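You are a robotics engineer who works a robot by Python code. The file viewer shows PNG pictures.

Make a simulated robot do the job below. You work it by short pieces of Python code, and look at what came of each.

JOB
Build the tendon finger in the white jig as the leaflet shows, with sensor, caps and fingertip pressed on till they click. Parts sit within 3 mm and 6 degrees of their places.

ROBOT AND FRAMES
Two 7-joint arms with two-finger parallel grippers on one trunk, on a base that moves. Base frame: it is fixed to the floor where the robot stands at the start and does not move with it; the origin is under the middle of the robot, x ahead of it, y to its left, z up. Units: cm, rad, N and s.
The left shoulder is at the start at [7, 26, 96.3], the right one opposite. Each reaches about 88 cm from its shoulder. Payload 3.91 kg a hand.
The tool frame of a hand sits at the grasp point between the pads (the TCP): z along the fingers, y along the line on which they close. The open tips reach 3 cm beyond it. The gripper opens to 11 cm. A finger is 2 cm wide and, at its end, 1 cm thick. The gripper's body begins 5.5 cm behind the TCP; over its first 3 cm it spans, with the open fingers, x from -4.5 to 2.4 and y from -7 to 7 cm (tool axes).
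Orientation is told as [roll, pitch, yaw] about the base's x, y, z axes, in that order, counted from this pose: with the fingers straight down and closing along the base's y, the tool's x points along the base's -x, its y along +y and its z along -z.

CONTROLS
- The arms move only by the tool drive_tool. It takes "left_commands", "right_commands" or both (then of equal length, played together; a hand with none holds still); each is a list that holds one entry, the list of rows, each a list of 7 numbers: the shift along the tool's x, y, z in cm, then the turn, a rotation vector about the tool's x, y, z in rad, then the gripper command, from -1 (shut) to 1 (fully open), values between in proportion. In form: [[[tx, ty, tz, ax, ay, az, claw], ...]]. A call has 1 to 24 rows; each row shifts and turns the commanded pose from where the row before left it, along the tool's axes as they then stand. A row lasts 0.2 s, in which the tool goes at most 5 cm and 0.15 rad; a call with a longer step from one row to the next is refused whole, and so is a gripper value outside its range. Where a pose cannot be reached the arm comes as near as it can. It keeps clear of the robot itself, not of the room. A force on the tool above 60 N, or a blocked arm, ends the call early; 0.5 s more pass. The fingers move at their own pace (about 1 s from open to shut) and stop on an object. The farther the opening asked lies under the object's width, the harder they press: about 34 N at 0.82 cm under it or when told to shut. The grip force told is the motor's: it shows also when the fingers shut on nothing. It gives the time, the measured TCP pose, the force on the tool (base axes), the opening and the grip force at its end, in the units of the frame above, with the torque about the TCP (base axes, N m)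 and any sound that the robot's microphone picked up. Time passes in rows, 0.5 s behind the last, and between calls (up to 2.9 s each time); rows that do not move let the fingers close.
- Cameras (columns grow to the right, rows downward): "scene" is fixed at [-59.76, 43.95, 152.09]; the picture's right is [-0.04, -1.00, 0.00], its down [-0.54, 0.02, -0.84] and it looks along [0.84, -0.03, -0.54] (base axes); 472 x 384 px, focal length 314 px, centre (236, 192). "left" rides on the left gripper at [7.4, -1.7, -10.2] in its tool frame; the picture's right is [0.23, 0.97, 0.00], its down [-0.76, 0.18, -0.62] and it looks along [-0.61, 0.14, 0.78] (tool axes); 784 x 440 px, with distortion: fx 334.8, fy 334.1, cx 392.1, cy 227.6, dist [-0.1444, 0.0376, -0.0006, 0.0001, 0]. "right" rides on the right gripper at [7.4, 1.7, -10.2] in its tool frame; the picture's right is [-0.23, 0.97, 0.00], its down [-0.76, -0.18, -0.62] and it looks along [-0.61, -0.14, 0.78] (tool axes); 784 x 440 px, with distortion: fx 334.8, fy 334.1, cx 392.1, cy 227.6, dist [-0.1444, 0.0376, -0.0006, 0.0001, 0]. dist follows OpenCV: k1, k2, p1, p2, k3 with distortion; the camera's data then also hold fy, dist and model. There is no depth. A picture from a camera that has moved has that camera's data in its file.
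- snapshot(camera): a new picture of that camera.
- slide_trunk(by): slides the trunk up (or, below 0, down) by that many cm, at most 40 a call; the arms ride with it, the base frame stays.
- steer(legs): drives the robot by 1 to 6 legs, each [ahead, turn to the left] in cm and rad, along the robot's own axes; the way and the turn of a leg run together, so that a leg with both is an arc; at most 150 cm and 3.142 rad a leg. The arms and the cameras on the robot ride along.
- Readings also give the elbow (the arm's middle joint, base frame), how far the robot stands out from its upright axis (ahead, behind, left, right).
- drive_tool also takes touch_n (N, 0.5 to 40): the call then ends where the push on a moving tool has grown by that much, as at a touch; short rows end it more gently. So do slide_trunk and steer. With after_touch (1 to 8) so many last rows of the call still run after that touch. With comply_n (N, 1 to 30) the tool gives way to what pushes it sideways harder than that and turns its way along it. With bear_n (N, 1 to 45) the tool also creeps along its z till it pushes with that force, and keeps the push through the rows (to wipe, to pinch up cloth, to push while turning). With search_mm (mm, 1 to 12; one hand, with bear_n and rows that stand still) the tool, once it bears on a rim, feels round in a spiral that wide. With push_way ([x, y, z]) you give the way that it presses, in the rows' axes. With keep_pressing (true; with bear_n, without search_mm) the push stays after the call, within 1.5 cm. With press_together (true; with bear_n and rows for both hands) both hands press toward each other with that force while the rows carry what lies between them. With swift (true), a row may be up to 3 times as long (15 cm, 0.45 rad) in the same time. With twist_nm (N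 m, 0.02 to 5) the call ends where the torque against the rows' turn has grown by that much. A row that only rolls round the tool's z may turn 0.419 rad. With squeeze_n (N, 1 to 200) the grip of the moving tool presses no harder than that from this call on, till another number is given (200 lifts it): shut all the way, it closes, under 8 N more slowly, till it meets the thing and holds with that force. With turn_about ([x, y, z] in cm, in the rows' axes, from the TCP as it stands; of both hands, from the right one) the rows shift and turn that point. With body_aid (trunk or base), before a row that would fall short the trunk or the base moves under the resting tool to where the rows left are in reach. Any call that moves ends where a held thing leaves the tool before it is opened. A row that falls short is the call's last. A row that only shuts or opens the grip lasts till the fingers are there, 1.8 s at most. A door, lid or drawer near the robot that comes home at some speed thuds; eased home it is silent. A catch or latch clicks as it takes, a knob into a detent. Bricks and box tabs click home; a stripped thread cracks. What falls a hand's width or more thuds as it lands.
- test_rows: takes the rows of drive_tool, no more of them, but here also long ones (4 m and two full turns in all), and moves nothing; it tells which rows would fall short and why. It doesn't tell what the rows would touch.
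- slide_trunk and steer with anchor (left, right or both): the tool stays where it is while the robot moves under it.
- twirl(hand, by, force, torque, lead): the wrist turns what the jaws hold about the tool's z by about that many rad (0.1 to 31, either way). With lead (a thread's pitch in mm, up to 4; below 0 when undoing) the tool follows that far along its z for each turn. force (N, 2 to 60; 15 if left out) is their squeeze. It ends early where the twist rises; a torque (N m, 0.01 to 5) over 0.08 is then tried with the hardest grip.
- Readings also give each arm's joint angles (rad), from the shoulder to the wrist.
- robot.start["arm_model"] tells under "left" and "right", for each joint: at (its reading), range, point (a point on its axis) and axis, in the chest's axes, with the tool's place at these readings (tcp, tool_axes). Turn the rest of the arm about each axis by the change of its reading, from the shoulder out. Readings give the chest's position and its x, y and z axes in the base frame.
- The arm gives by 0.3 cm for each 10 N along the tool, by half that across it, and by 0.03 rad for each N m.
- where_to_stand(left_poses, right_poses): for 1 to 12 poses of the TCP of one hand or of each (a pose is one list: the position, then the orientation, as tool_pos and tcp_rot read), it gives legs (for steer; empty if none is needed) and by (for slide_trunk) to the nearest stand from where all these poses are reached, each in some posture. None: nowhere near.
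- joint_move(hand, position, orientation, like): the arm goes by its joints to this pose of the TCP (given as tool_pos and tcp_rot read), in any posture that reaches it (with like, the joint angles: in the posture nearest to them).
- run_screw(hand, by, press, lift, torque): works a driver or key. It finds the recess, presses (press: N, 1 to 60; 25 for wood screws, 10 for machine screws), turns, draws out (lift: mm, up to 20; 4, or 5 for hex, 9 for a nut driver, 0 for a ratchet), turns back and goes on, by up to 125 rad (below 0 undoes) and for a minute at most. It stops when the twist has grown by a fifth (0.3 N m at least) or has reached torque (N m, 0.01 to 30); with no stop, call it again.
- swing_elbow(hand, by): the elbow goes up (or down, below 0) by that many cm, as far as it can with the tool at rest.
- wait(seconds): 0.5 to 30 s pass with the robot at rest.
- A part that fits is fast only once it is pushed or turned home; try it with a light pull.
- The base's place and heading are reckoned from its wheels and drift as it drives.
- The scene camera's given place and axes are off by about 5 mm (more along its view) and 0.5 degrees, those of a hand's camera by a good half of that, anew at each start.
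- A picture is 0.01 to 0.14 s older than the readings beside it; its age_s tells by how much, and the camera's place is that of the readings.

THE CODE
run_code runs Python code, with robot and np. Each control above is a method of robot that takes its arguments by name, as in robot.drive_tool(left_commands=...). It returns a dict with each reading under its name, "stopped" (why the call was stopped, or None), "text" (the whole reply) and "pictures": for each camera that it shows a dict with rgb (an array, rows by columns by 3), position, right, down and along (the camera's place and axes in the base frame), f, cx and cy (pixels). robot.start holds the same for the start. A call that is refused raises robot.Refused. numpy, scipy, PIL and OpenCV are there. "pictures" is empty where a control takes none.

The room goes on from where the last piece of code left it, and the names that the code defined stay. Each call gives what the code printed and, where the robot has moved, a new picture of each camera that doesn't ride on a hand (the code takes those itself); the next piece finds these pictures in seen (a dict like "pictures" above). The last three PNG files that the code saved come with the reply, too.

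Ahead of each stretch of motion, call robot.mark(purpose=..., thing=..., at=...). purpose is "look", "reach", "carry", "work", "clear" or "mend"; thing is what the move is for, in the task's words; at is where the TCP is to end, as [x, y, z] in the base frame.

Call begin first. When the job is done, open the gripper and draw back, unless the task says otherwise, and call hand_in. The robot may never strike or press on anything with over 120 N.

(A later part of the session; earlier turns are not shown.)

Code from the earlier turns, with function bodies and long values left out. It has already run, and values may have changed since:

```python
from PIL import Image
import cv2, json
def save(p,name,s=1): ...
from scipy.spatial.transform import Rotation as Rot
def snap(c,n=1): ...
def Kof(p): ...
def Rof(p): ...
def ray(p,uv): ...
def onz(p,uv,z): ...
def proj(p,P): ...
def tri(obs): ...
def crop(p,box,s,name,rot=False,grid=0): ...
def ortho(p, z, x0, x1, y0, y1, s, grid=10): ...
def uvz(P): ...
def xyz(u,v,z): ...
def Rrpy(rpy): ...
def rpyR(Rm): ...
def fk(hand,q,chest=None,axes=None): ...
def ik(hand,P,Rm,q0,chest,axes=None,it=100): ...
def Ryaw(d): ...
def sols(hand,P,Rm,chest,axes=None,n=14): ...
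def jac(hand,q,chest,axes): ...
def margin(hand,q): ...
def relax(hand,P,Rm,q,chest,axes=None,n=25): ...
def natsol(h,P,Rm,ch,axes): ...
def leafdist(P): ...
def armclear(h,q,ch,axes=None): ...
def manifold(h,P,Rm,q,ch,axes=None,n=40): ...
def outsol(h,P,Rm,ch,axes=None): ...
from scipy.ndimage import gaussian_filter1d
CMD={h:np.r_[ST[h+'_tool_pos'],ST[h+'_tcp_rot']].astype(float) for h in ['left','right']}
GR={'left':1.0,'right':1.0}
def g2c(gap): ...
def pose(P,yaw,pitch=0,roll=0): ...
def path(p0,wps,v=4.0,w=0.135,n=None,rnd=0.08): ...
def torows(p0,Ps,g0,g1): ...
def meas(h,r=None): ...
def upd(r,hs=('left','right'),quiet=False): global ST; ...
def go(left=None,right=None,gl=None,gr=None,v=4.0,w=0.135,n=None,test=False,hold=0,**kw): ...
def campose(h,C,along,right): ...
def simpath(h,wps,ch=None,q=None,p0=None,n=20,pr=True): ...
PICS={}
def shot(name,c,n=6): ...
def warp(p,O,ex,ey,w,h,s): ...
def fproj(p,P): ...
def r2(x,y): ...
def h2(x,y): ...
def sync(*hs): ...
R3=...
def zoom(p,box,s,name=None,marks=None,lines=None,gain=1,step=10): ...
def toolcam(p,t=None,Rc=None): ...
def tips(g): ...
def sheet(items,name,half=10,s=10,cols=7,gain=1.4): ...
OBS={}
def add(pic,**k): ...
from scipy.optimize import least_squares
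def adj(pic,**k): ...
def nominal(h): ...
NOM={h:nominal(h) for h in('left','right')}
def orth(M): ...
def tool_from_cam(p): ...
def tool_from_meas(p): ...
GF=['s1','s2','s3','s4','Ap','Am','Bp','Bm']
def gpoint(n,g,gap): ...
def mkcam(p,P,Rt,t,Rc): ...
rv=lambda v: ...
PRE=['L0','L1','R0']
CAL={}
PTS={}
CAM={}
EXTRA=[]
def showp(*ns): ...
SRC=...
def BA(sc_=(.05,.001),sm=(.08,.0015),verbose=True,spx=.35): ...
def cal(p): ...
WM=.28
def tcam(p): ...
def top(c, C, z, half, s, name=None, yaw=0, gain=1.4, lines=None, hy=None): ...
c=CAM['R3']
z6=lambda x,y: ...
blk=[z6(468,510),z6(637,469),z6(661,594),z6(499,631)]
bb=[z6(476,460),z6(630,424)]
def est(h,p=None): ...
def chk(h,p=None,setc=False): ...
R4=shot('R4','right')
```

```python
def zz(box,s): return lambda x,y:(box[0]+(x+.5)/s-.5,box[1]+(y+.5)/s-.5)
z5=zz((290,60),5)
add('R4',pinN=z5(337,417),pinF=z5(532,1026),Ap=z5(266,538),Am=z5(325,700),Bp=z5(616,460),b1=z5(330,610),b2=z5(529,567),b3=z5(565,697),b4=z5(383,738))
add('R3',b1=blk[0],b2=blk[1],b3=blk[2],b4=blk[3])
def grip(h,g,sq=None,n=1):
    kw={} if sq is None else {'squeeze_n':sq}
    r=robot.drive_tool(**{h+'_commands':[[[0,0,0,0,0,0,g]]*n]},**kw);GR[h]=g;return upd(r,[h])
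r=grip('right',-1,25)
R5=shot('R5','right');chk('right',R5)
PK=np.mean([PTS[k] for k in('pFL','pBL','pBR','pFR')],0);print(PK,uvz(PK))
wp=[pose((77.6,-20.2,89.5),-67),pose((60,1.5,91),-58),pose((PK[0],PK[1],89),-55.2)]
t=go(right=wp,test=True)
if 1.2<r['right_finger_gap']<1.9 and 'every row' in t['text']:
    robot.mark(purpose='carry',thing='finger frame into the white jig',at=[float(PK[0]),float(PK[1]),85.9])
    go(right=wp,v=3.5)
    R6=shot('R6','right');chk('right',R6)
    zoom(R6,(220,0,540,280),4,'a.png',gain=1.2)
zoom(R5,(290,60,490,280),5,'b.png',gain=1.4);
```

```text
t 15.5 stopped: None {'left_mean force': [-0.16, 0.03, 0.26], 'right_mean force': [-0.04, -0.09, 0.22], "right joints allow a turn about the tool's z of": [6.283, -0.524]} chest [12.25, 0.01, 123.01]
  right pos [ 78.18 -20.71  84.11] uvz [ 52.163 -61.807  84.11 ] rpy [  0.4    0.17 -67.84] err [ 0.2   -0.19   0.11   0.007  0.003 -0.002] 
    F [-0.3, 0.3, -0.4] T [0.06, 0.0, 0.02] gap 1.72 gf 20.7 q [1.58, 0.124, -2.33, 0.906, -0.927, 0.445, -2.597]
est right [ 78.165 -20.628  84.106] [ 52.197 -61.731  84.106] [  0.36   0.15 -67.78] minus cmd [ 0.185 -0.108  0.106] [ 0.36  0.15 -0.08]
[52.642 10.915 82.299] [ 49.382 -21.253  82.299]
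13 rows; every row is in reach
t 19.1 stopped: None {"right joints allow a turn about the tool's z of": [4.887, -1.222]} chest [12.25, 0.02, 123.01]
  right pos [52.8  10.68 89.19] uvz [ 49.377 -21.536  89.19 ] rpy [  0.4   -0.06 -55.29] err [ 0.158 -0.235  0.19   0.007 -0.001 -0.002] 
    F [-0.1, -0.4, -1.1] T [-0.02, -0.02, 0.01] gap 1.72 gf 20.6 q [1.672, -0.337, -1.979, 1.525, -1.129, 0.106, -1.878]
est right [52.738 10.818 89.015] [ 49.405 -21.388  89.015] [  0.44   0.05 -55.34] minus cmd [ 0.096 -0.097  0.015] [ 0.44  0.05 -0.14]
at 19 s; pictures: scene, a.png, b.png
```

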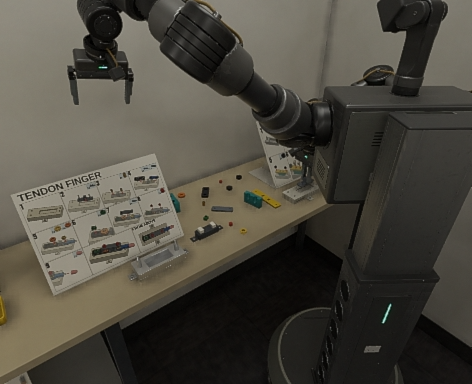

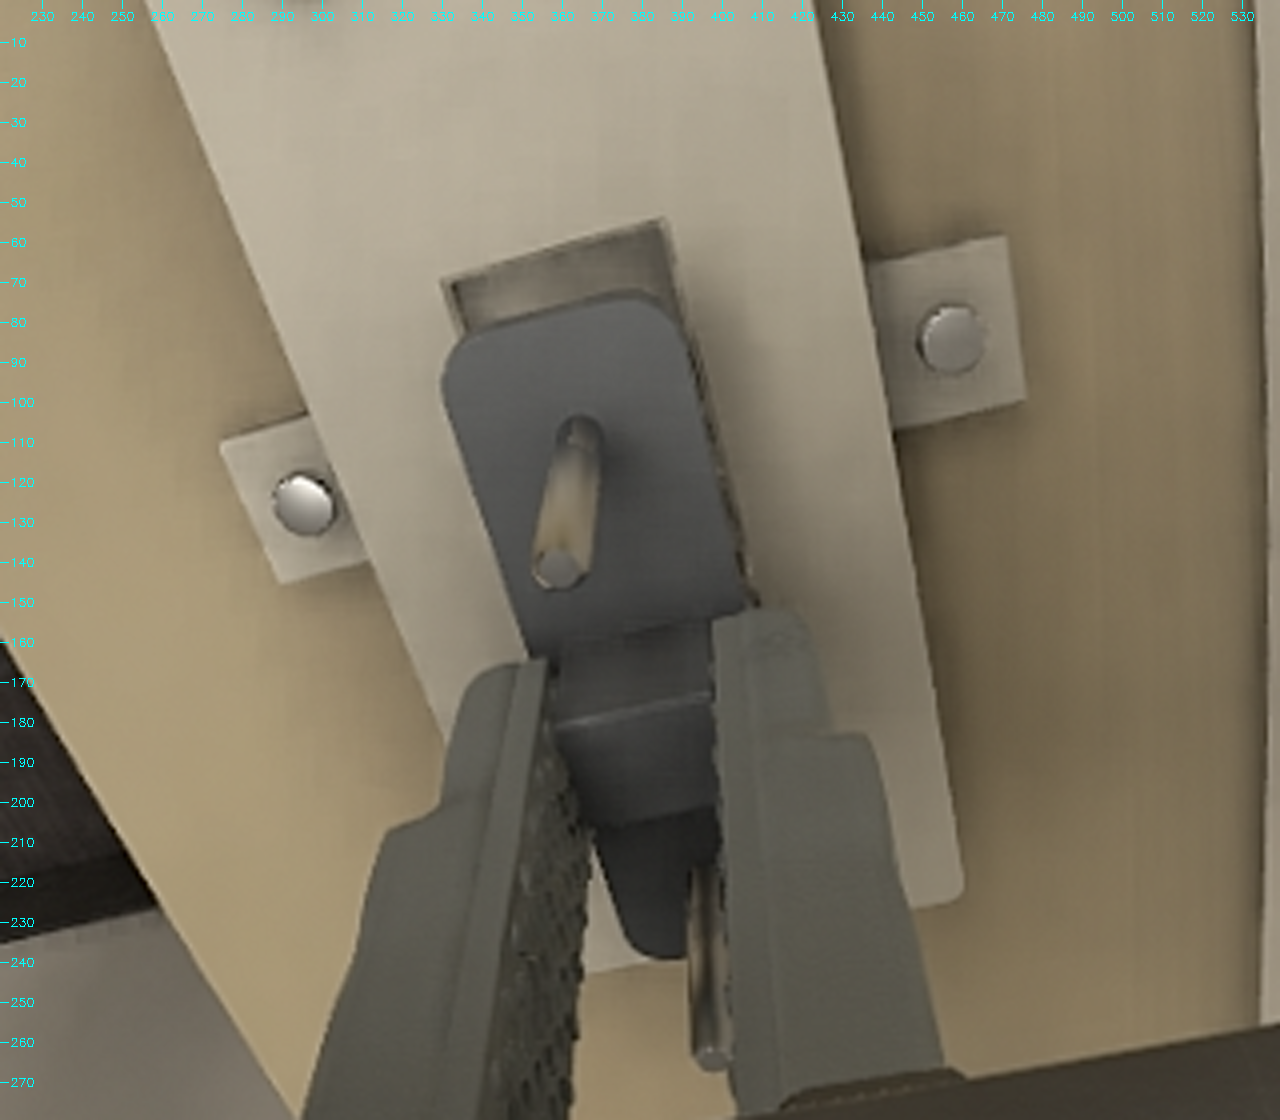

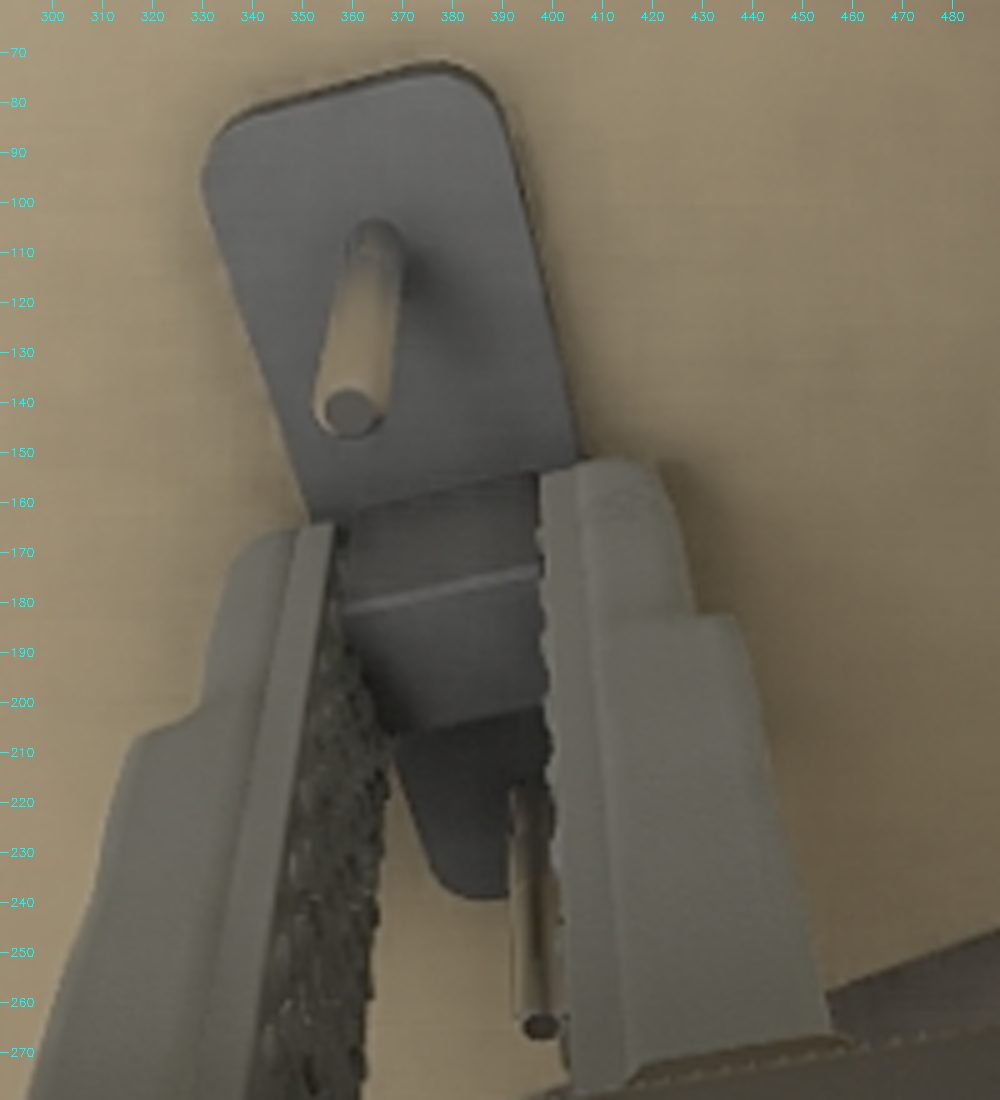

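```python
z4=zz((220,0),4)
add('R6',pFL=z4(439,279),pBL=z4(667,216),jBR=z4(965,899),sF=z4(304,505),sB=z4(952,340),tF1=z4(218,441),tF2=z4(281,584),tB1=z4(1006,235),tB2=z4(1026,399))
add('R2',sF=h2(877,82),sB=h2(947,154),tF1=h2(876,65),tF2=h2(860,82),tB1=h2(961,152),tB2=h2(945,169))
add('R0',sF=h2(955,338),tF1=h2(956,316),tF2=h2(932,338))
add('L0',sB=h2(171,316),tB1=h2(196,320),tB2=h2(173,334))
ks=[k for k in OBS if k[1] in('sF','sB','tF1','tF2','tB1','tB2') or k[0] in('R4','R6')]
sheet([(a+' '+b,PICS[a],OBS[a,b]) for a,b in ks],'a.png')
```

```text
at 19 s; pictures: a.png
```

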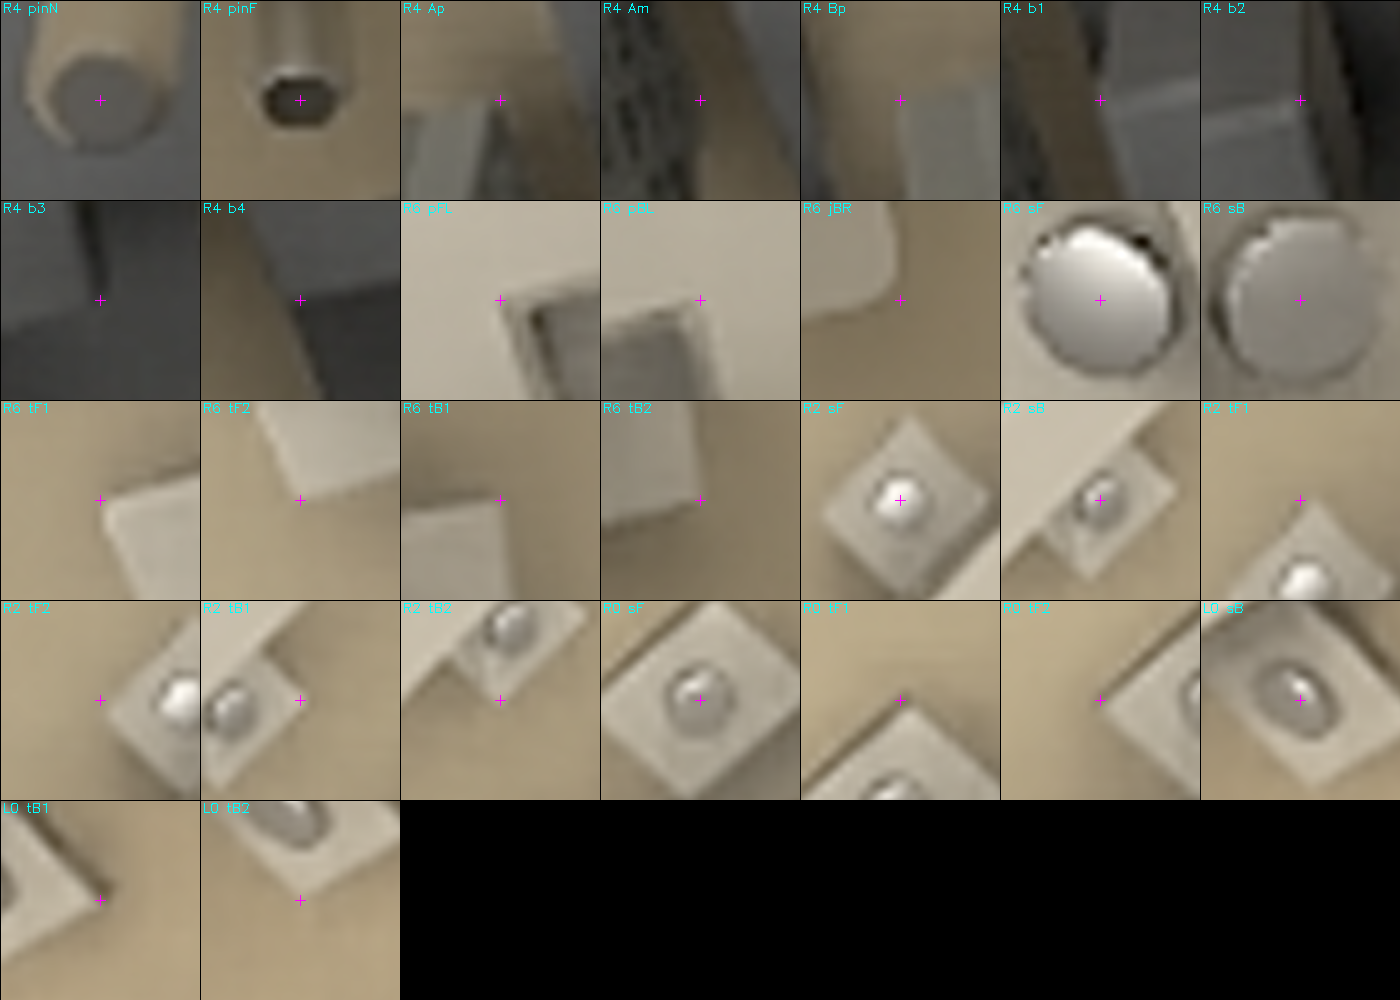

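```python
adj('R4',pinN=(2,4),pinF=(0,2),Ap=(-3,-2),Bp=(-2,-3));adj('R6',pFL=(-1,-6),tF1=(-1,2),tB1=(1,-3))
adj('R2',sF=(3,5),tF1=(11,0),tF2=(6,12),tB1=(7,2),tB2=(-2,5),sB=(-1,3));adj('R0',tF1=(7,1),tF2=(-2,4));adj('L0',sB=(-3,2),tB1=(2,1),tB2=(2,-2))
EXTRA.append(['tF1','tF2','tB1','tB2']);EXTRA.append(['sF','sB']);EXTRA.append(['pinN','pinF']);EXTRA.append(['b1','b2','b3','b4'])
BA();showp('pFL','pBL','pBR','pFR','jFL','jBL','jBR','jFR','sF','sB','tF1','tF2','tB1','tB2','pinN','pinF','b1','b2')
print(np.linalg.norm(PTS['pinN']-PTS['pinF']))
c=CAM['R6'];c5=cal(R5)
dz=c['P'][2]-CAM['R4']['P'][2]
B=onz(c,[z4(561,568),z4(711,1059)],PTS['pinN'][2]+dz);print('held pins',uvz(B),uvz(B.mean(0)),np.linalg.norm(B[0]-B[1]),'tcp',uvz(c['P']))
zj=PTS['pFL'][2]
print('edges',uvz(onz(c,[z4(145,2),z4(444,738),z4(813,2),z4(962,880)],zj)))
top(c,PK,zj,7,80,'a.png',yaw=-55,hy=6,gain=1);
```

```text
cost 232.2 dof 174
L [-0.383 -0.346  0.45   0.005  0.005 -0.   ] [0.028 0.017 0.031 0.001 0.002 0.001]
R [ 0.018  0.331 -0.169  0.009  0.     0.001] [0.029 0.017 0.033 0.001 0.001 0.001]
g [ 2.339 -6.421  4.59   2.52  -6.422  0.956  0.094] drift [ 0.019 -0.084 -0.001] camoff [-0.082  0.002 -0.038 -0.     0.    -0.     0.043 -0.074  0.031  0.
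  0.     0.   ]
L0 [-0.004  0.023 -0.003] [ 0.5 -0.4  0.8] rms 0.49 [('tB1', [1.4, -0.4]), ('tB2', [2.1, -0.5])]
L1 [-0.007 -0.02  -0.029] [-0.1  0.4 -0.1] rms 0.11 []
L2 [0.027 0.003 0.04 ] [0.1 0.4 0.1] rms 0.14 []
R0 [-0.106 -0.01  -0.015] [-0.4  1.4  0.3] rms 0.38 [('sF', [-0.9, -0.2]), ('tF2', [-1.0, -0.2])]
R2 [-0.058 -0.012  0.027] [-0.7  0.5 -0.1] rms 0.33 [('Bm', [-0.1, -1.0]), ('tF2', [-0.9, 0.2])]
R3 [ 0.031 -0.084  0.048] [-0.4  0.1  0.3] rms 0.31 []
R4 [-0.036 -0.026  0.001] [ 0.1  0.1 -0.5] rms 0.46 [('Am', [0.2, 1.7])]
R6 [ 0.079 -0.003 -0.077] [-0.3 -0.5 -0.3] rms 0.32 [('tB2', [-0.1, -1.1])]
pFL [48.992 13.617 82.279] [ 47.942 -16.946  82.279] [0.055 0.052 0.084]
pBL [51.315 15.241 82.279] [ 50.777 -16.948  82.279] [0.055 0.051 0.084]
pBR [56.187  8.011 82.28 ] [ 50.621 -25.666  82.28 ] [0.08  0.066 0.084]
pFR [54.093  6.597 82.282] [ 48.095 -25.623  82.282] [0.077 0.068 0.084]
jFL [43.958 16.854 82.278] [ 45.676 -11.408  82.278] [0.063 0.064 0.084]
jBL [49.775 20.968 82.28 ] [ 52.8   -11.374  82.28 ] [0.066 0.062 0.084]
jBR [59.495  7.41  82.277] [ 52.986 -28.055  82.277] [0.063 0.059 0.084]
jFR [53.727  3.256 82.281] [ 45.878 -28.15   82.281] [0.074 0.069 0.084]
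sF [47.854  9.259 80.205] [ 44.51  -19.864  80.205] [0.057 0.06  0.098]
sB [55.738 14.843 80.203] [ 54.171 -19.811  80.203] [0.06  0.052 0.098]
tF1 [46.378  9.641 79.883] [ 43.52  -18.704  79.883] [0.058 0.057 0.093]
tF2 [47.747  7.718 79.883] [ 43.539 -21.064  79.883] [0.057 0.062 0.093]
tB1 [55.855 16.401 79.883] [ 55.161 -18.603  79.883] [0.06  0.052 0.093]
tB2 [57.194 14.514 79.884] [ 55.176 -20.916  79.884] [0.063 0.058 0.093]
pinN [ 76.866 -17.994  83.682] [ 52.644 -58.828  83.682] [0.045 0.066 0.155]
pinF [ 79.165 -23.595  83.684] [ 51.315 -64.735  83.684] [0.052 0.114 0.154]
b1 [ 76.939 -20.442  82.179] [ 51.3   -60.875  82.179] [0.045 0.089 0.176]
b2 [ 78.552 -19.773  82.179] [ 53.005 -61.253  82.179] [0.05  0.083 0.176]
6.054624920895718
held pins [[ 49.44  -18.483  88.436]
 [ 49.37  -24.589  88.436]] [ 49.405 -21.536  88.436] 6.106364364844168 tcp [ 49.438 -21.458  88.916]
edges [[ 45.743 -13.18   82.279]
 [ 45.851 -23.133  82.279]
 [ 52.906 -15.087  82.279]
 [ 52.993 -27.649  82.279]]
at 19 s; pictures: a.png
```

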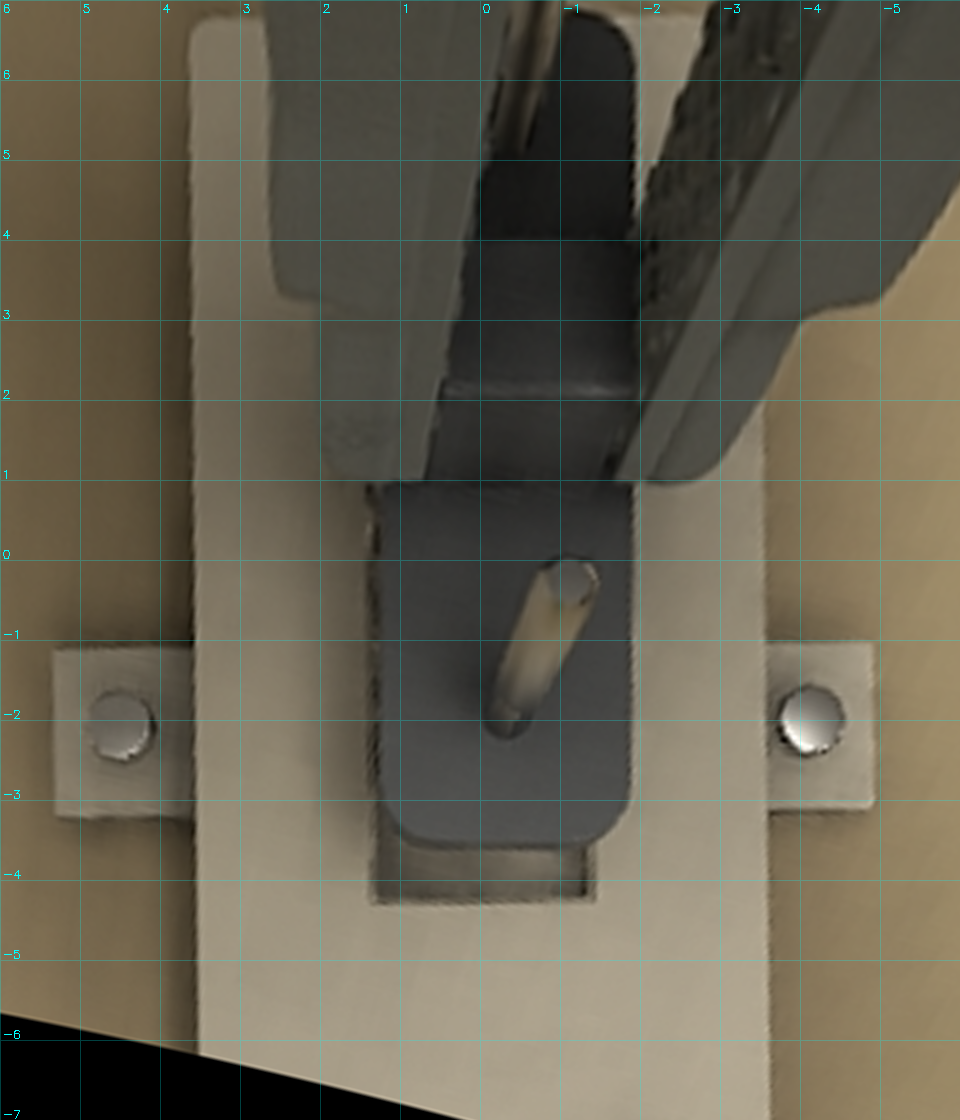

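```python
from scipy.ndimage import map_coordinates
def seg(a,b,n=20): return np.linspace(np.array(a,float),np.array(b,float),n)
def circ(C,r,a0=0,a1=360,n=48): a=np.radians(np.linspace(a0,a1,n));return np.array(C,float)+r*np.c_[np.cos(a),np.sin(a),0*a]
def place(ls,x,y,z,yaw): Q=rv([0,0,np.radians(yaw)]);return [l@Q.T+[x,y,z] for l in ls]
def findedges(c,uv,nr,sr,thr=3):
    t=np.arange(-sr-1,sr+1.01,.25);xy=uv[:,None,:]+t[None,:,None]*nr[:,None,:]
    im=np.asarray(c['rgb']).astype(float)
    pr=np.stack([map_coordinates(im[...,k],[xy[...,1],xy[...,0]],order=1,mode='nearest') for k in range(3)],-1)
    g=np.linalg.norm(gaussian_filter1d(pr,2.0,axis=1,order=1),axis=2)*4
    sc_=g*np.exp(-.5*(t/(sr*1.2))**2);i=sc_[:,4:-4].argmax(1)+4;k=np.arange(len(uv))
    for rep in range(3): i=np.clip(i+np.where(g[k,i+1]>g[k,i],1,np.where(g[k,i-1]>g[k,i],-1,0)),2,len(t)-3)
    a,b,d=g[k,i-1],g[k,i],g[k,i+1];off=np.clip(.5*(a-d)/(a-2*b+d-1e-9),-1,1)
    ok=(b>thr)&(b>=a)&(b>=d)&(uv[:,1]>2)&(uv[:,0]>2)&(uv[:,0]<781)
    return uv+(t[i]+off*.25)[:,None]*nr,ok
def edgefit(fn,x0,cams,free=None,srs=(4,2.5,1.5),thr=3,pr=True):
    x=np.array(x0,float);free=list(range(len(x))) if free is None else free
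    for sr in srs:
        T=[]
        for j,c in enumerate(cams):
            row=[]
            for l in fn(x,j):
                uv=fproj(c,l);tg=np.gradient(uv,axis=0);tg/=np.linalg.norm(tg,axis=1,keepdims=True)+1e-9;nr=np.c_[tg[:,1],-tg[:,0]]
                e,ok=findedges(c,uv,nr,sr,thr);row.append((e,nr,ok))
            T.append(row)
        def f(y):
            xx=x.copy();xx[free]=y
            return np.concatenate([((fproj(c,l)-e)*nr).sum(1)[ok] for j,c in enumerate(cams) for l,(e,nr,ok) in zip(fn(xx,j),T[j])])
        s=least_squares(f,x[free],loss='cauchy',f_scale=max(.3,sr/4));x[free]=s.x
    if pr:print('fit',x,'med %.2f'%np.median(np.abs(s.fun)),'n',len(s.fun))
    return x
def showfit(c,ls,name=None,s=None,gain=1.4,pad=15):
    uv=[fproj(c,l) for l in ls];A=np.concatenate(uv);b=np.r_[A.min(0)-pad,A.max(0)+pad].astype(int);b=np.clip(b,0,[784,440,784,440])
    s=s or max(2,min(12,int(900/max(b[2]-b[0],b[3]-b[1]))))
    return zoom(c,b,s,name,lines=uv,gain=gain)
def hcat(ims,name):
    H=max(i.shape[0] for i in ims);Image.fromarray(np.hstack([np.pad(i,((0,H-i.shape[0]),(0,4),(0,0))) for i in ims])).save(name)
def frm(x,j):
    Lh,W,h,ps=x[4]/2,x[5]/2,x[6],x[7]/2
    ls=[seg((-Lh,-.6,0),(-Lh,.6,0)),seg((Lh,-.6,0),(Lh,.6,0)),seg((-3.5,W,0),(3.5,W,0),40),seg((-3.5,-W,0),(3.5,-W,0),40),circ((-ps,0,h),.19,n=20),circ((ps,0,h),.19,n=20)]
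    return place(ls,*x[:4])
xf=edgefit(frm,[78.0,-20.75,80.45,-67.7,8.55,2.6,3.25,6.04],[CAM['R3'],CAM['R4']])
def frm6(x,j):
    Lh,W,h,ps=x[4]/2,x[5]/2,x[6],x[7]/2
    ls=[seg((-Lh,-.6,0),(-Lh,.6,0)),seg((-3.5,W,0),(-1,W,0)),seg((-3.5,-W,0),(-1,-W,0)),circ((-ps,0,h),.19,n=20),circ((ps,0,h),.19,n=20)]
    return place(ls,*x[:4])
x6=edgefit(frm6,np.r_[xyz(49.4,-21.5,xf[2]+dz+.05),-55.6,xf[4:]],[c],free=[0,1,2,3]);print(uvz(x6[:3]))
hcat([showfit(CAM['R3'],frm(xf,0),s=5),showfit(CAM['R4'],frm(xf,1),s=4),showfit(c,frm6(x6,0),s=4)],'a.png')
print(uvz(c['position']))
```

```text
fit [ 78.002 -20.703  80.366 -67.598   8.646   2.62    3.469   5.986] med 0.24 n 316
fit [ 52.752  10.907  85.264 -55.275   8.646   2.62    3.469   5.986] med 0.28 n 100
[ 49.468 -21.322  85.264]
[ 51.462 -14.064  99.31 ]
at 19 s; pictures: a.png
```

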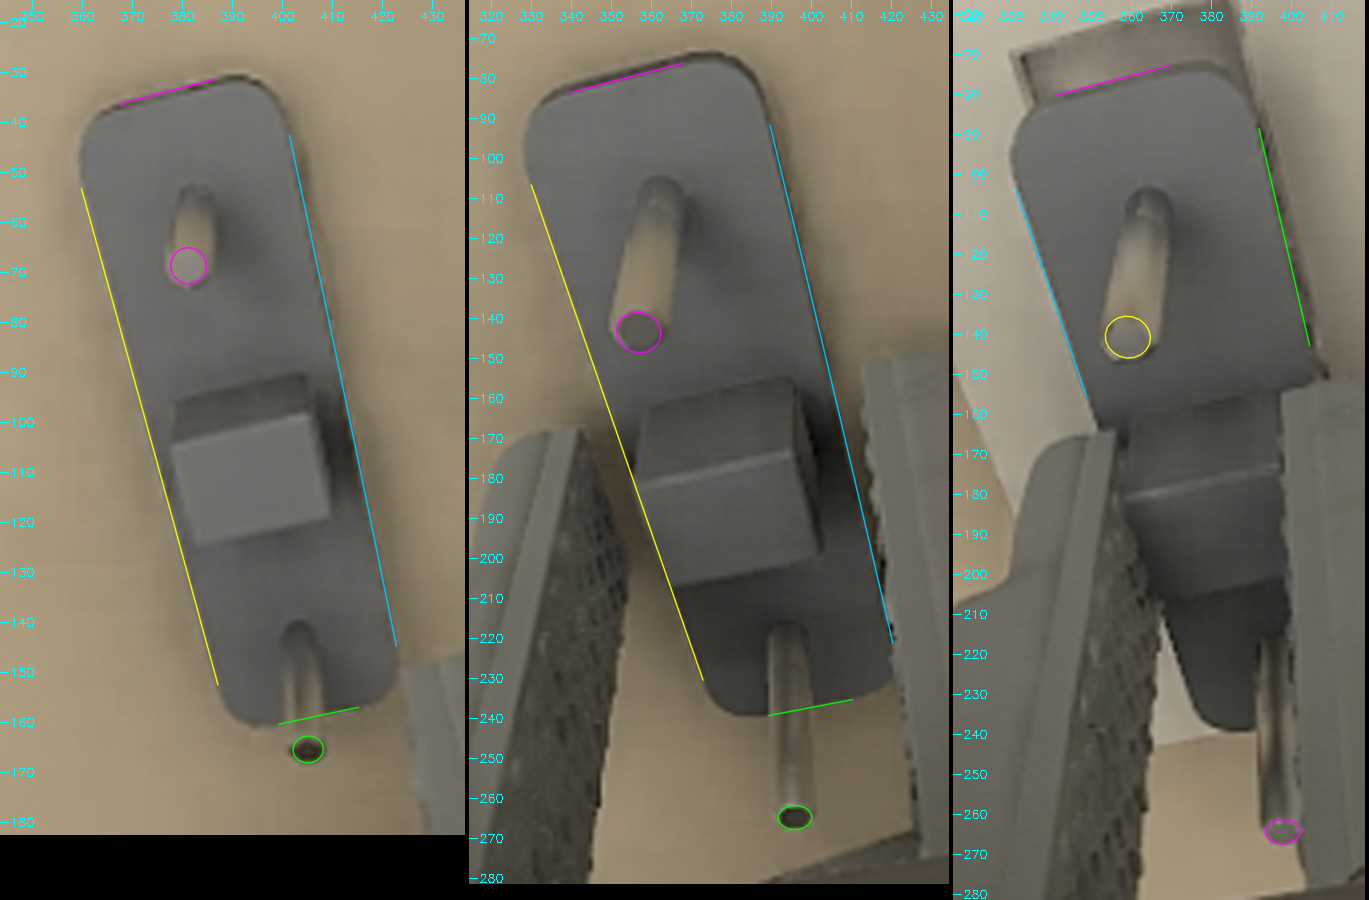

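```python
def frm(x,j):
    Lh,W,h,ps=x[4]/2,x[5]/2,x[6],x[7]/2
    ls=[seg((-Lh,-.6,-.45),(-Lh,.6,-.45)),seg((Lh,-.6,0),(Lh,.6,0)),seg((-3.5,W,-.45),(3.5,W,-.45),40),seg((-3.5,-W,0),(3.5,-W,0),40),circ((-ps,0,h),.175,n=20),circ((ps,0,h),.175,n=20)]
    return place(ls,*x[:4])
xf=edgefit(frm,[78.0,-20.75,80.45,-67.7,8.55,2.6,3.25,6.04],[CAM['R3'],CAM['R4']])
def frm6(x,j):
    Lh,W,h,ps=x[4]/2,x[5]/2,x[6],x[7]/2
    ls=[seg((-Lh,-.6,-.45),(-Lh,.6,-.45)),seg((Lh,-.7,0),(Lh,-.35,0),10),seg((-3.5,W,-.45),(-1,W,-.45)),seg((-3.5,-W,0),(-1,-W,0)),seg((2.3,-W,0),(3.6,-W,0)),circ((-ps,0,h),.175,n=20),circ((ps,0,h),.175,n=20)]
    return place(ls,*x[:4])
x5=edgefit(frm6,xf,[c5],free=[0,1,2,3]);print(c5['Rt'].T@(x5[:3]-c5['P']))
x6=edgefit(frm6,np.r_[xyz(49.4,-21.5,xf[2]+dz+.05),-55.6,xf[4:]],[c],free=[0,1,2,3]);print(uvz(x6[:3]),c['Rt'].T@(x6[:3]-c['P']))
def jigm(x,j):
    W=x[4]/2;pw=x[5]/2
    ls=[seg((-3.2,-W,0),(5.5,-W,0),40),seg((-1.5,W,0),(.7,W,0)),seg((3.5,W,0),(10.3,W,0),30),seg((0,-1.1,0),(0,1.1,0)),seg((x[6],2.75,0),(x[6],3.2,0),8),seg((x[6],-2.6,0),(x[6],-1.9,0),8)]
    return place(ls,*x[:4])
xj=edgefit(jigm,np.r_[xyz(49.36,-16.95,82.3),-54.6,7.15,2.83,11.1],[c],free=[0,1,3,4,6],srs=(2,1.2));print(uvz(xj[:3]))
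hcat([showfit(c,frm6(x6,0),s=4),showfit(c,jigm(xj,0),s=4,gain=1)],'a.png')
zoom(R6,(320,45,400,95),16,'b.png')
top(CAM['R2'],PK,82.3,11,50,'c.png',yaw=-54.6,hy=6,gain=1);
```

```text
fit [ 78.008 -20.736  80.313 -67.697   8.656   2.628   3.47    6.032] med 0.23 n 316
fit [ 78.149 -20.681  80.359 -67.684   8.656   2.628   3.47    6.032] med 0.15 n 129
[ 0.005 -0.028  3.78 ]
fit [ 52.799  10.791  85.131 -55.254   8.656   2.628   3.47    6.032] med 0.19 n 128
[ 49.44  -21.445  85.131] [ 0.009 -0.03   3.785]
fit [ 50.148  14.426  82.3   -54.506   7.122   2.83   11.085] med 0.10 n 125
[ 49.353 -16.946  82.3  ]
at 19 s; pictures: a.png, b.png, c.png
```

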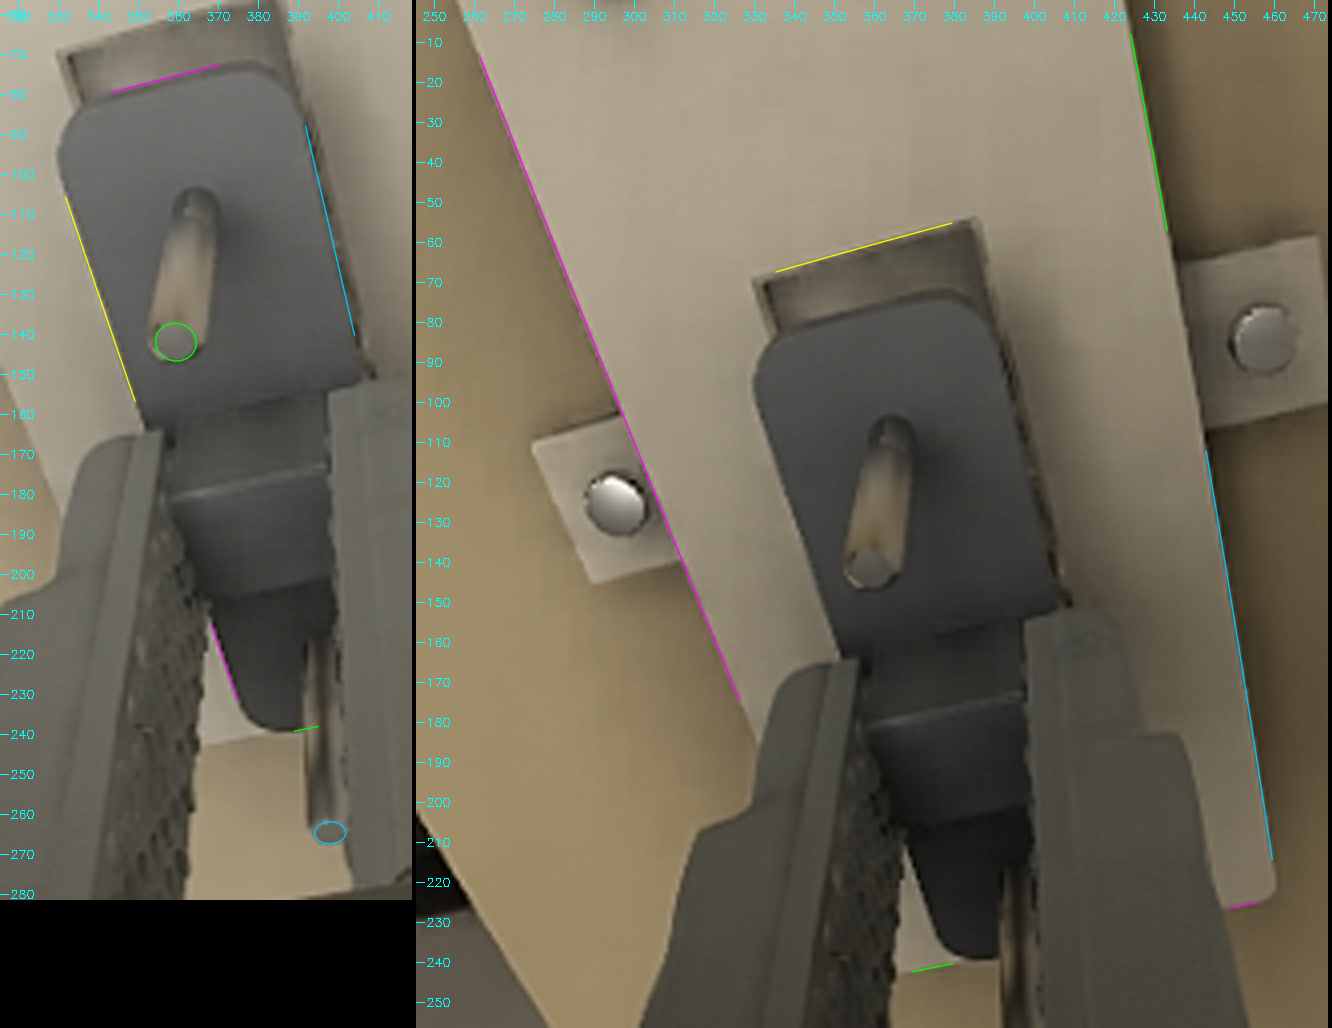

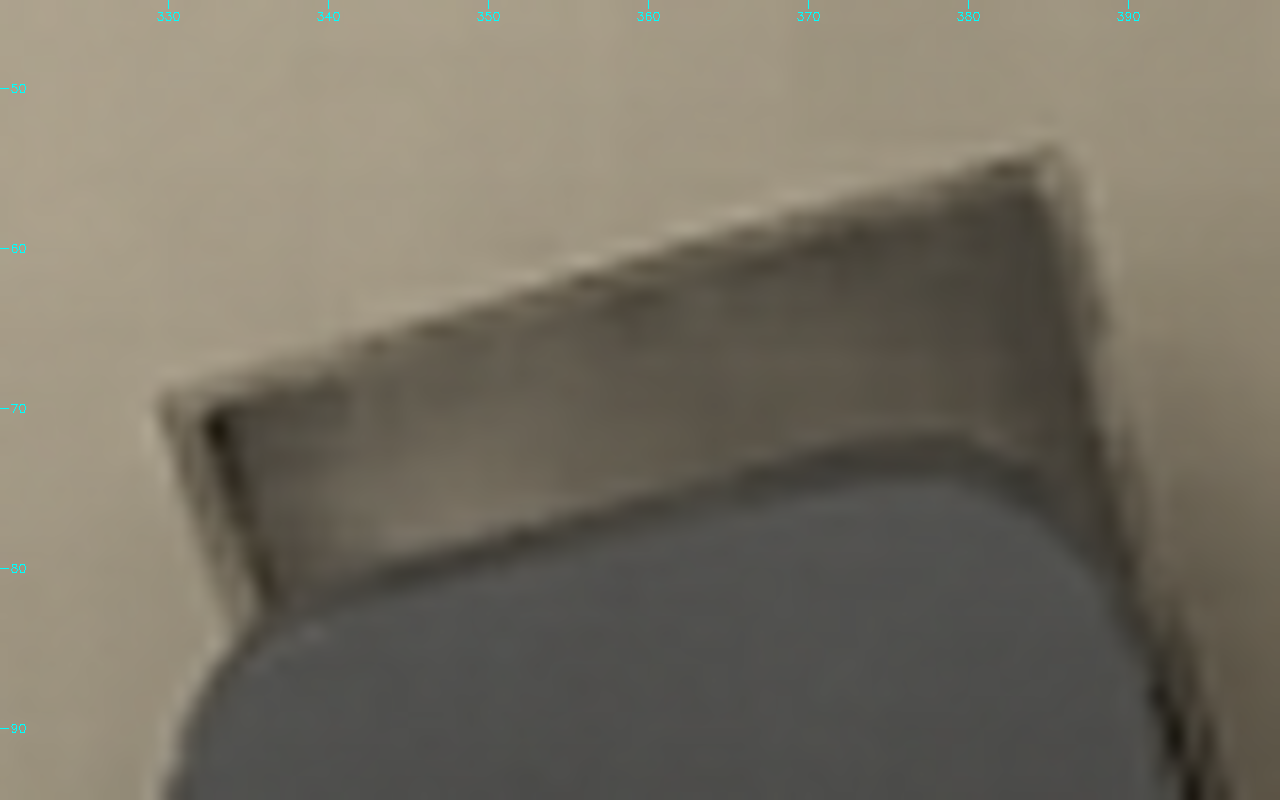

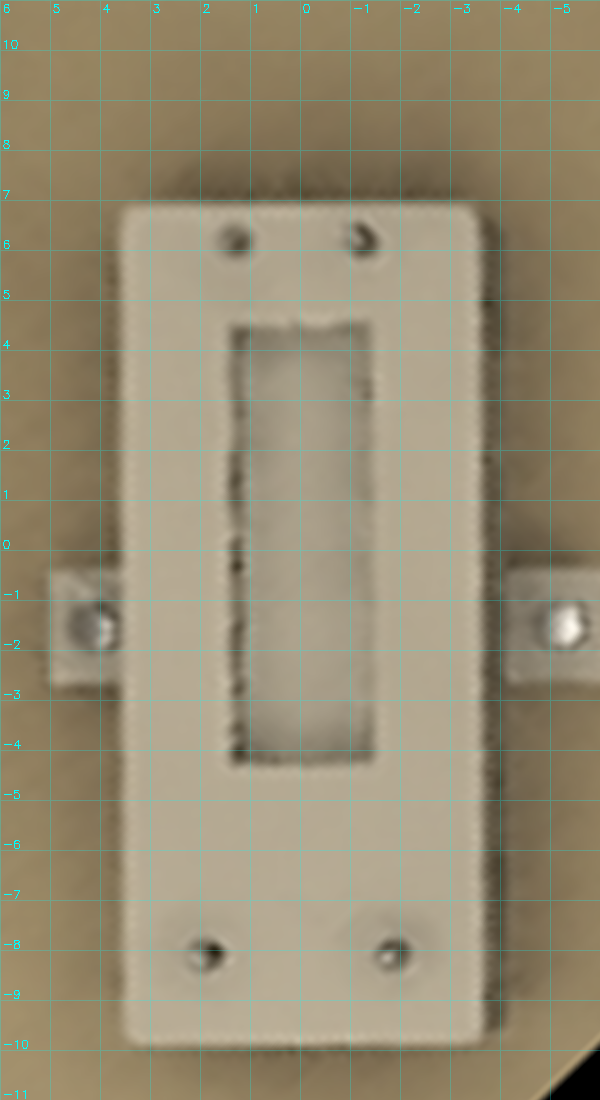

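```python
def rel(h,du=0,dv=0,dz=0,dyaw=0,dp=0,dr=0): return CMD[h]+np.r_[xyz(du,dv,dz),np.radians([dr,dp,dyaw])]
robot.mark(purpose='carry',thing='finger frame into the white jig',at=[52.7,10.85,86.05])
go(right=[rel('right',-.05,.075,-2.05,.75)],v=1.0)
R7=shot('R7','right');chk('right',R7);c=cal(R7)
def framecheck(c):
    a=edgefit(frm6,np.r_[c['P']+c['Rt']@[.01,-.03,3.785],-54.6,xf[4:]],[c],free=[0,1,2,3],srs=(2,1.5))
    def jm(x,j):
        W=x[4]/2
        return place([seg((-2.5,-W,0),(5,-W,0),40),seg((-1.5,W,0),(.7,W,0)),seg((3.5,W,0),(10.3,W,0),30),seg((x[6],2.75,0),(x[6],3.2,0),12)],*x[:4])
    b=edgefit(jm,xj,[c],free=[0,1,3],srs=(4,2,1.2))
    ctr=b[:3]+4.425*np.array([np.cos(np.radians(b[3])),np.sin(np.radians(b[3])),0])
    d=uvz(ctr-a[:3]);print('need',d,b[3]-a[3]);showfit(c,jm(b,0)+frm6(a,0),'a.png',s=4,gain=1);return d,b[3]-a[3]
d,dy=framecheck(c)
```

```text
t 20.2 stopped: None {"right joints allow a turn about the tool's z of": [5.061, -1.222]} chest [12.25, 0.03, 123.01]
  right pos [52.55 10.79 86.93] uvz [ 49.235 -21.303  86.93 ] rpy [  0.34  -0.06 -54.32] err [-0.008 -0.158 -0.02   0.006 -0.001  0.002] 
    F [0.5, -0.5, -0.2] T [0.0, 0.03, 0.0] gap 1.72 gf 20.2 q [1.63, -0.347, -2.018, 1.503, -1.107, 0.08, -1.906]
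est right [52.591 10.701 87.082] [ 49.218 -21.399  87.082] [  0.41  -0.04 -54.26] minus cmd [ 0.033 -0.247  0.132] [ 0.41 -0.04  0.19]
fit [ 52.532  10.822  83.444 -54.015   8.656   2.628   3.47    6.032] med 0.32 n 130
fit [ 50.386  14.116  82.3   -54.242   7.122   2.83   11.085] med 0.11 n 86
need [ 0.19  -0.495 -1.144] -0.2276668264793429
at 20 s; pictures: scene, a.png
```

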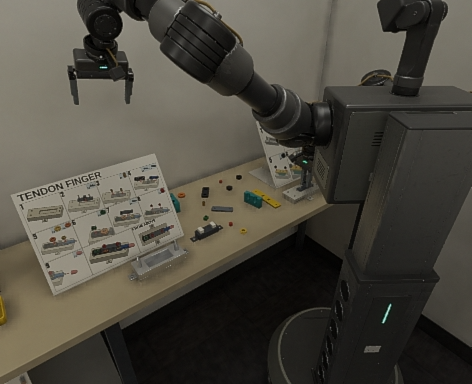

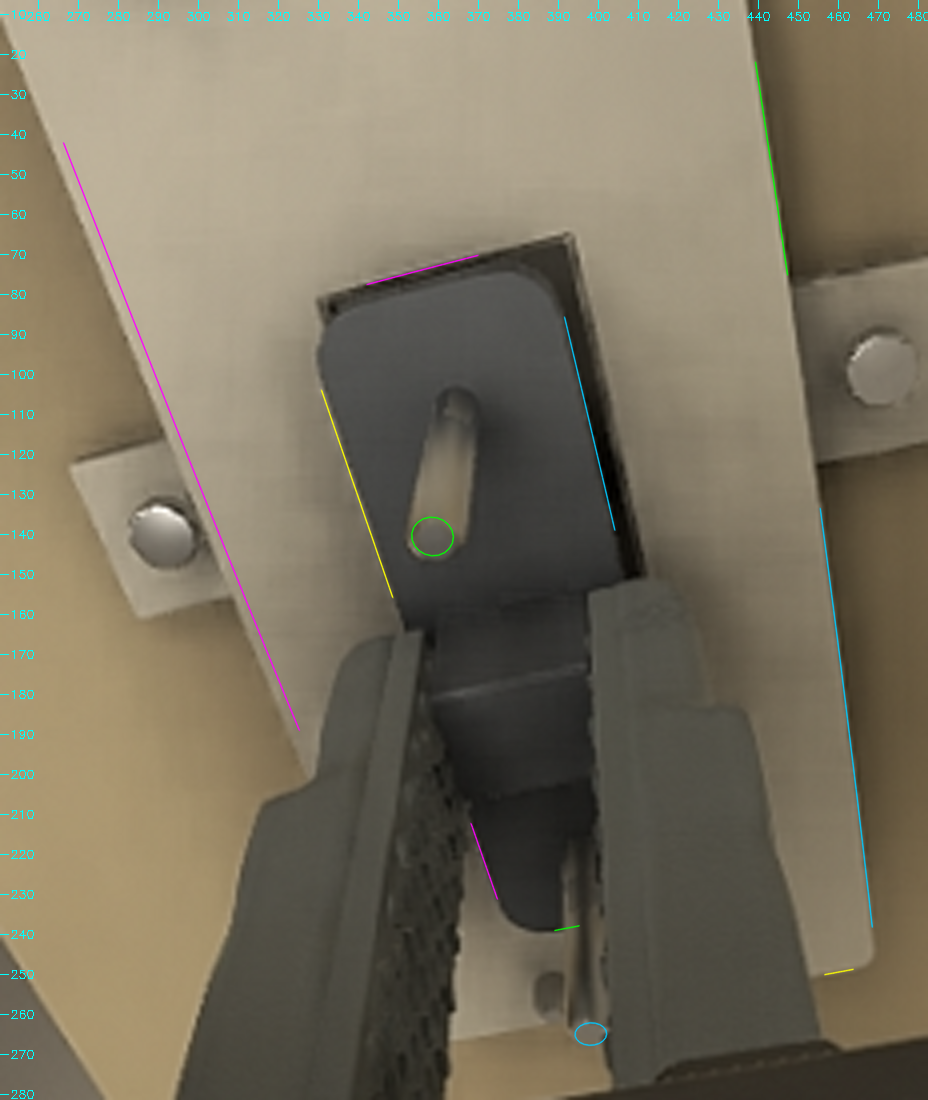

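```python
WM=.5
def jm(x,j):
    W=x[4]/2;t0,t1,tw,tz=x[7:11]
    ls=[seg((-2.5,-W,0),(1,-W,0)),seg((3.6,-W,0),(5.2,-W,0),10),seg((-1.5,W,0),(.7,W,0)),seg((3.7,W,0),(10.3,W,0),30),seg((x[6],2.75,0),(x[6],3.2,0),12),seg((0,-1.1,0),(0,1.1,0))]
    for s in(-1,1): ls+=[seg((t0+.2,s*tw,tz),(t1-.2,s*tw,tz),12),seg((t0,s*(tw-1.1),tz),(t0,s*(tw-.2),tz),10),seg((t1,s*(tw-1.1),tz),(t1,s*(tw-.2),tz),10)]
    return place(ls,*x[:4])
c6=CAM['R6']
xj=edgefit(jm,np.r_[xj[:7],1.7,4.05,5.82,-2.4],[c6],free=[0,1,3,4,6,7,8,9],srs=(2,1.2))
b=edgefit(jm,xj+np.r_[0,0,.2,np.zeros(8)],[c],free=[0,1,2,3],srs=(4,2,1.2))
ctr=b[:3]+4.425*np.array([np.cos(np.radians(b[3])),np.sin(np.radians(b[3])),0])
a=c['P']+c['Rt']@[.01,-.03,3.785];ya=np.degrees(rpyR(c['Rt'])[2])+(x6[3]-np.degrees(rpyR(c6['Rt'])[2]))
print('need',uvz(ctr-a),b[3]-ya)
showfit(c,jm(b,0)+frm6(np.r_[a,ya,xf[4:]],0),'a.png',s=4,gain=1);
```

```text
fit [ 50.146  14.425  82.3   -54.48    7.122   2.83   11.091   1.713   4.084
   5.786  -2.4  ] med 0.11 n 175
fit [ 50.179  14.35   82.62  -54.281   7.122   2.83   11.091   1.713   4.084
   5.786  -2.4  ] med 0.19 n 176
need [ 0.176 -0.06  -0.677] -0.14029725176767016
at 20 s; pictures: a.png
```

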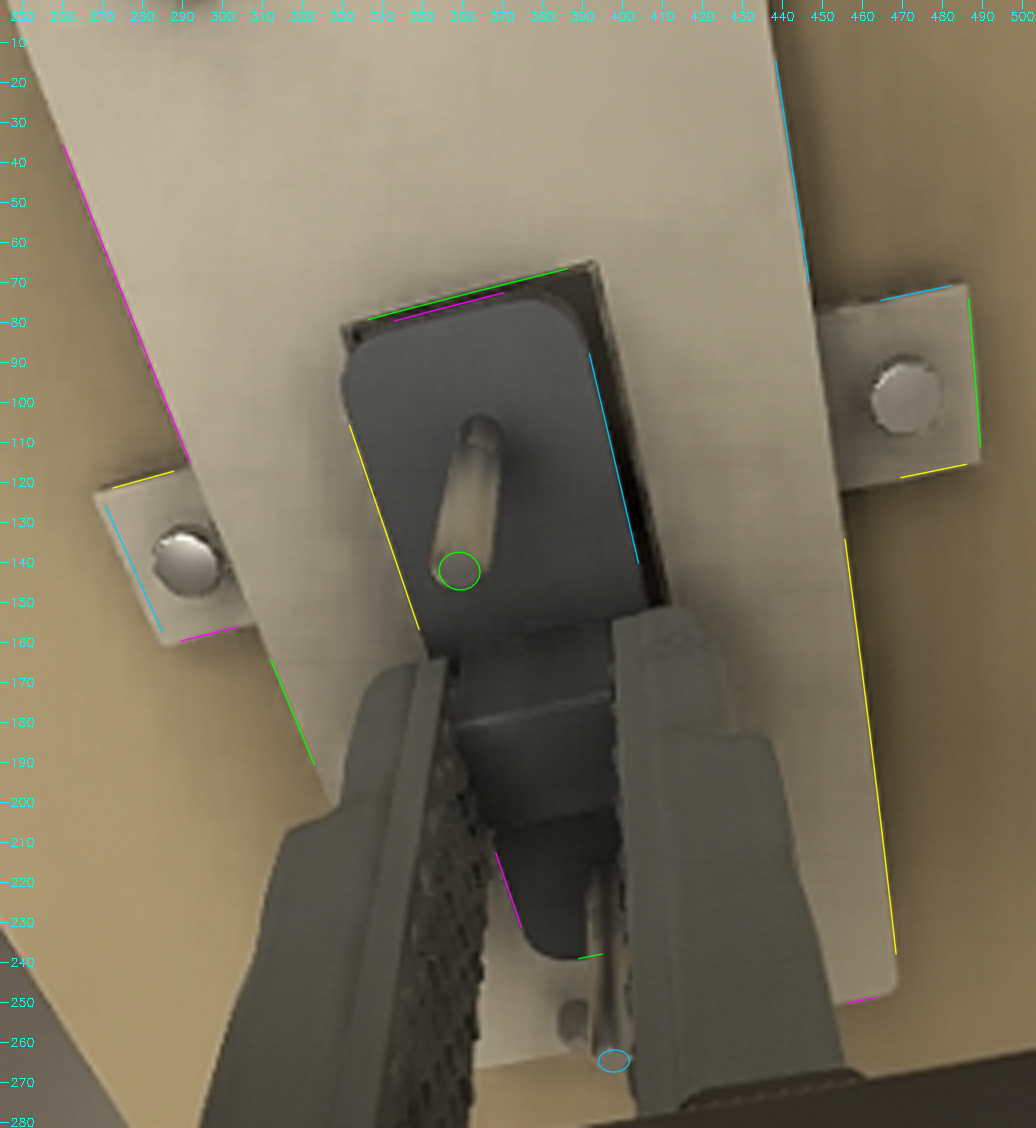

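```python
def steps(h,ds,g=None,**kw):
    # ds: list of (du,dv,dz[,dyaw,dpitch,droll]) per row
    p0=CMD[h].copy();Ps=[];p=p0
    for d in ds:
        d=list(d)+[0]*(6-len(d));p=p+np.r_[xyz(*d[:3]),np.radians([d[5],d[4],d[3]])];Ps.append(p)
    rows=torows(p0,Ps,GR[h],GR[h] if g is None else g)
    r=robot.drive_tool(**{h+'_commands':[rows]},**kw);CMD[h]=Ps[-1];GR[h]=rows[-1][6];upd(r,[h])
    if r['stopped'] or 'bear_n' in kw or 'comply_n' in kw: CMD[h][:3]=est(h)[:3]
    return r
r=steps('right',[(.14,-.05,-.05,-.1),(0,0,-.15),(0,0,-.15),(0,0,-.15),(0,0,-.15),(0,0,-.1),(0,0,-.1),(0,0,-.1),(0,0,-.1)],touch_n=4)
R8=shot('R8','right');c=cal(R8)
def fc(c):
    b=edgefit(jm,xj,[c],free=[0,1,2,3],srs=(6,4,2,1.2))
    ctr=b[:3]+4.425*np.array([np.cos(np.radians(b[3])),np.sin(np.radians(b[3])),0])
    a=c['P']+c['Rt']@[.01,-.03,3.785];ya=np.degrees(rpyR(c['Rt'])[2])+(x6[3]-np.degrees(rpyR(c6['Rt'])[2]))
    print('need',uvz(ctr-a),b[3]-ya)
    showfit(c,jm(b,0)+frm6(np.r_[a,ya,xf[4:]],0),'a.png',s=4,gain=1)
fc(c)
```

```text
t 22.1 stopped: stopped in row 7 (right hand): the force on the tool changed by as much as was asked; the commanded pose now lies on the row's line, as far along as the tool got {"right joints allow a turn about the tool's z of": [5.061, -1.047], 'stopped in row 7 (right hand)': "the force on the tool changed by as much as was asked; the commanded pose now lies on the row's line, as far along as the tool got"} chest [12.24, 0.02, 123.01]
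  right pos [52.76 10.82 86.43] uvz [ 49.425 -21.399  86.43 ] rpy [  0.34  -0.06 -54.32] err [ 0.059 -0.168  0.53   0.006 -0.001  0.004] 
    F [0.3, -0.1, -0.6] T [0.01, -0.03, 0.04] gap 1.72 gf 20.7 q [1.621, -0.353, -2.026, 1.487, -1.1, 0.079, -1.916]
fit [ 50.153  14.491  82.537 -54.352   7.122   2.83   11.091   1.713   4.084
   5.786  -2.4  ] med 0.16 n 176
need [ 0.002  0.042 -0.09 ] -0.16345402441908163
at 22 s; pictures: scene, a.png
```

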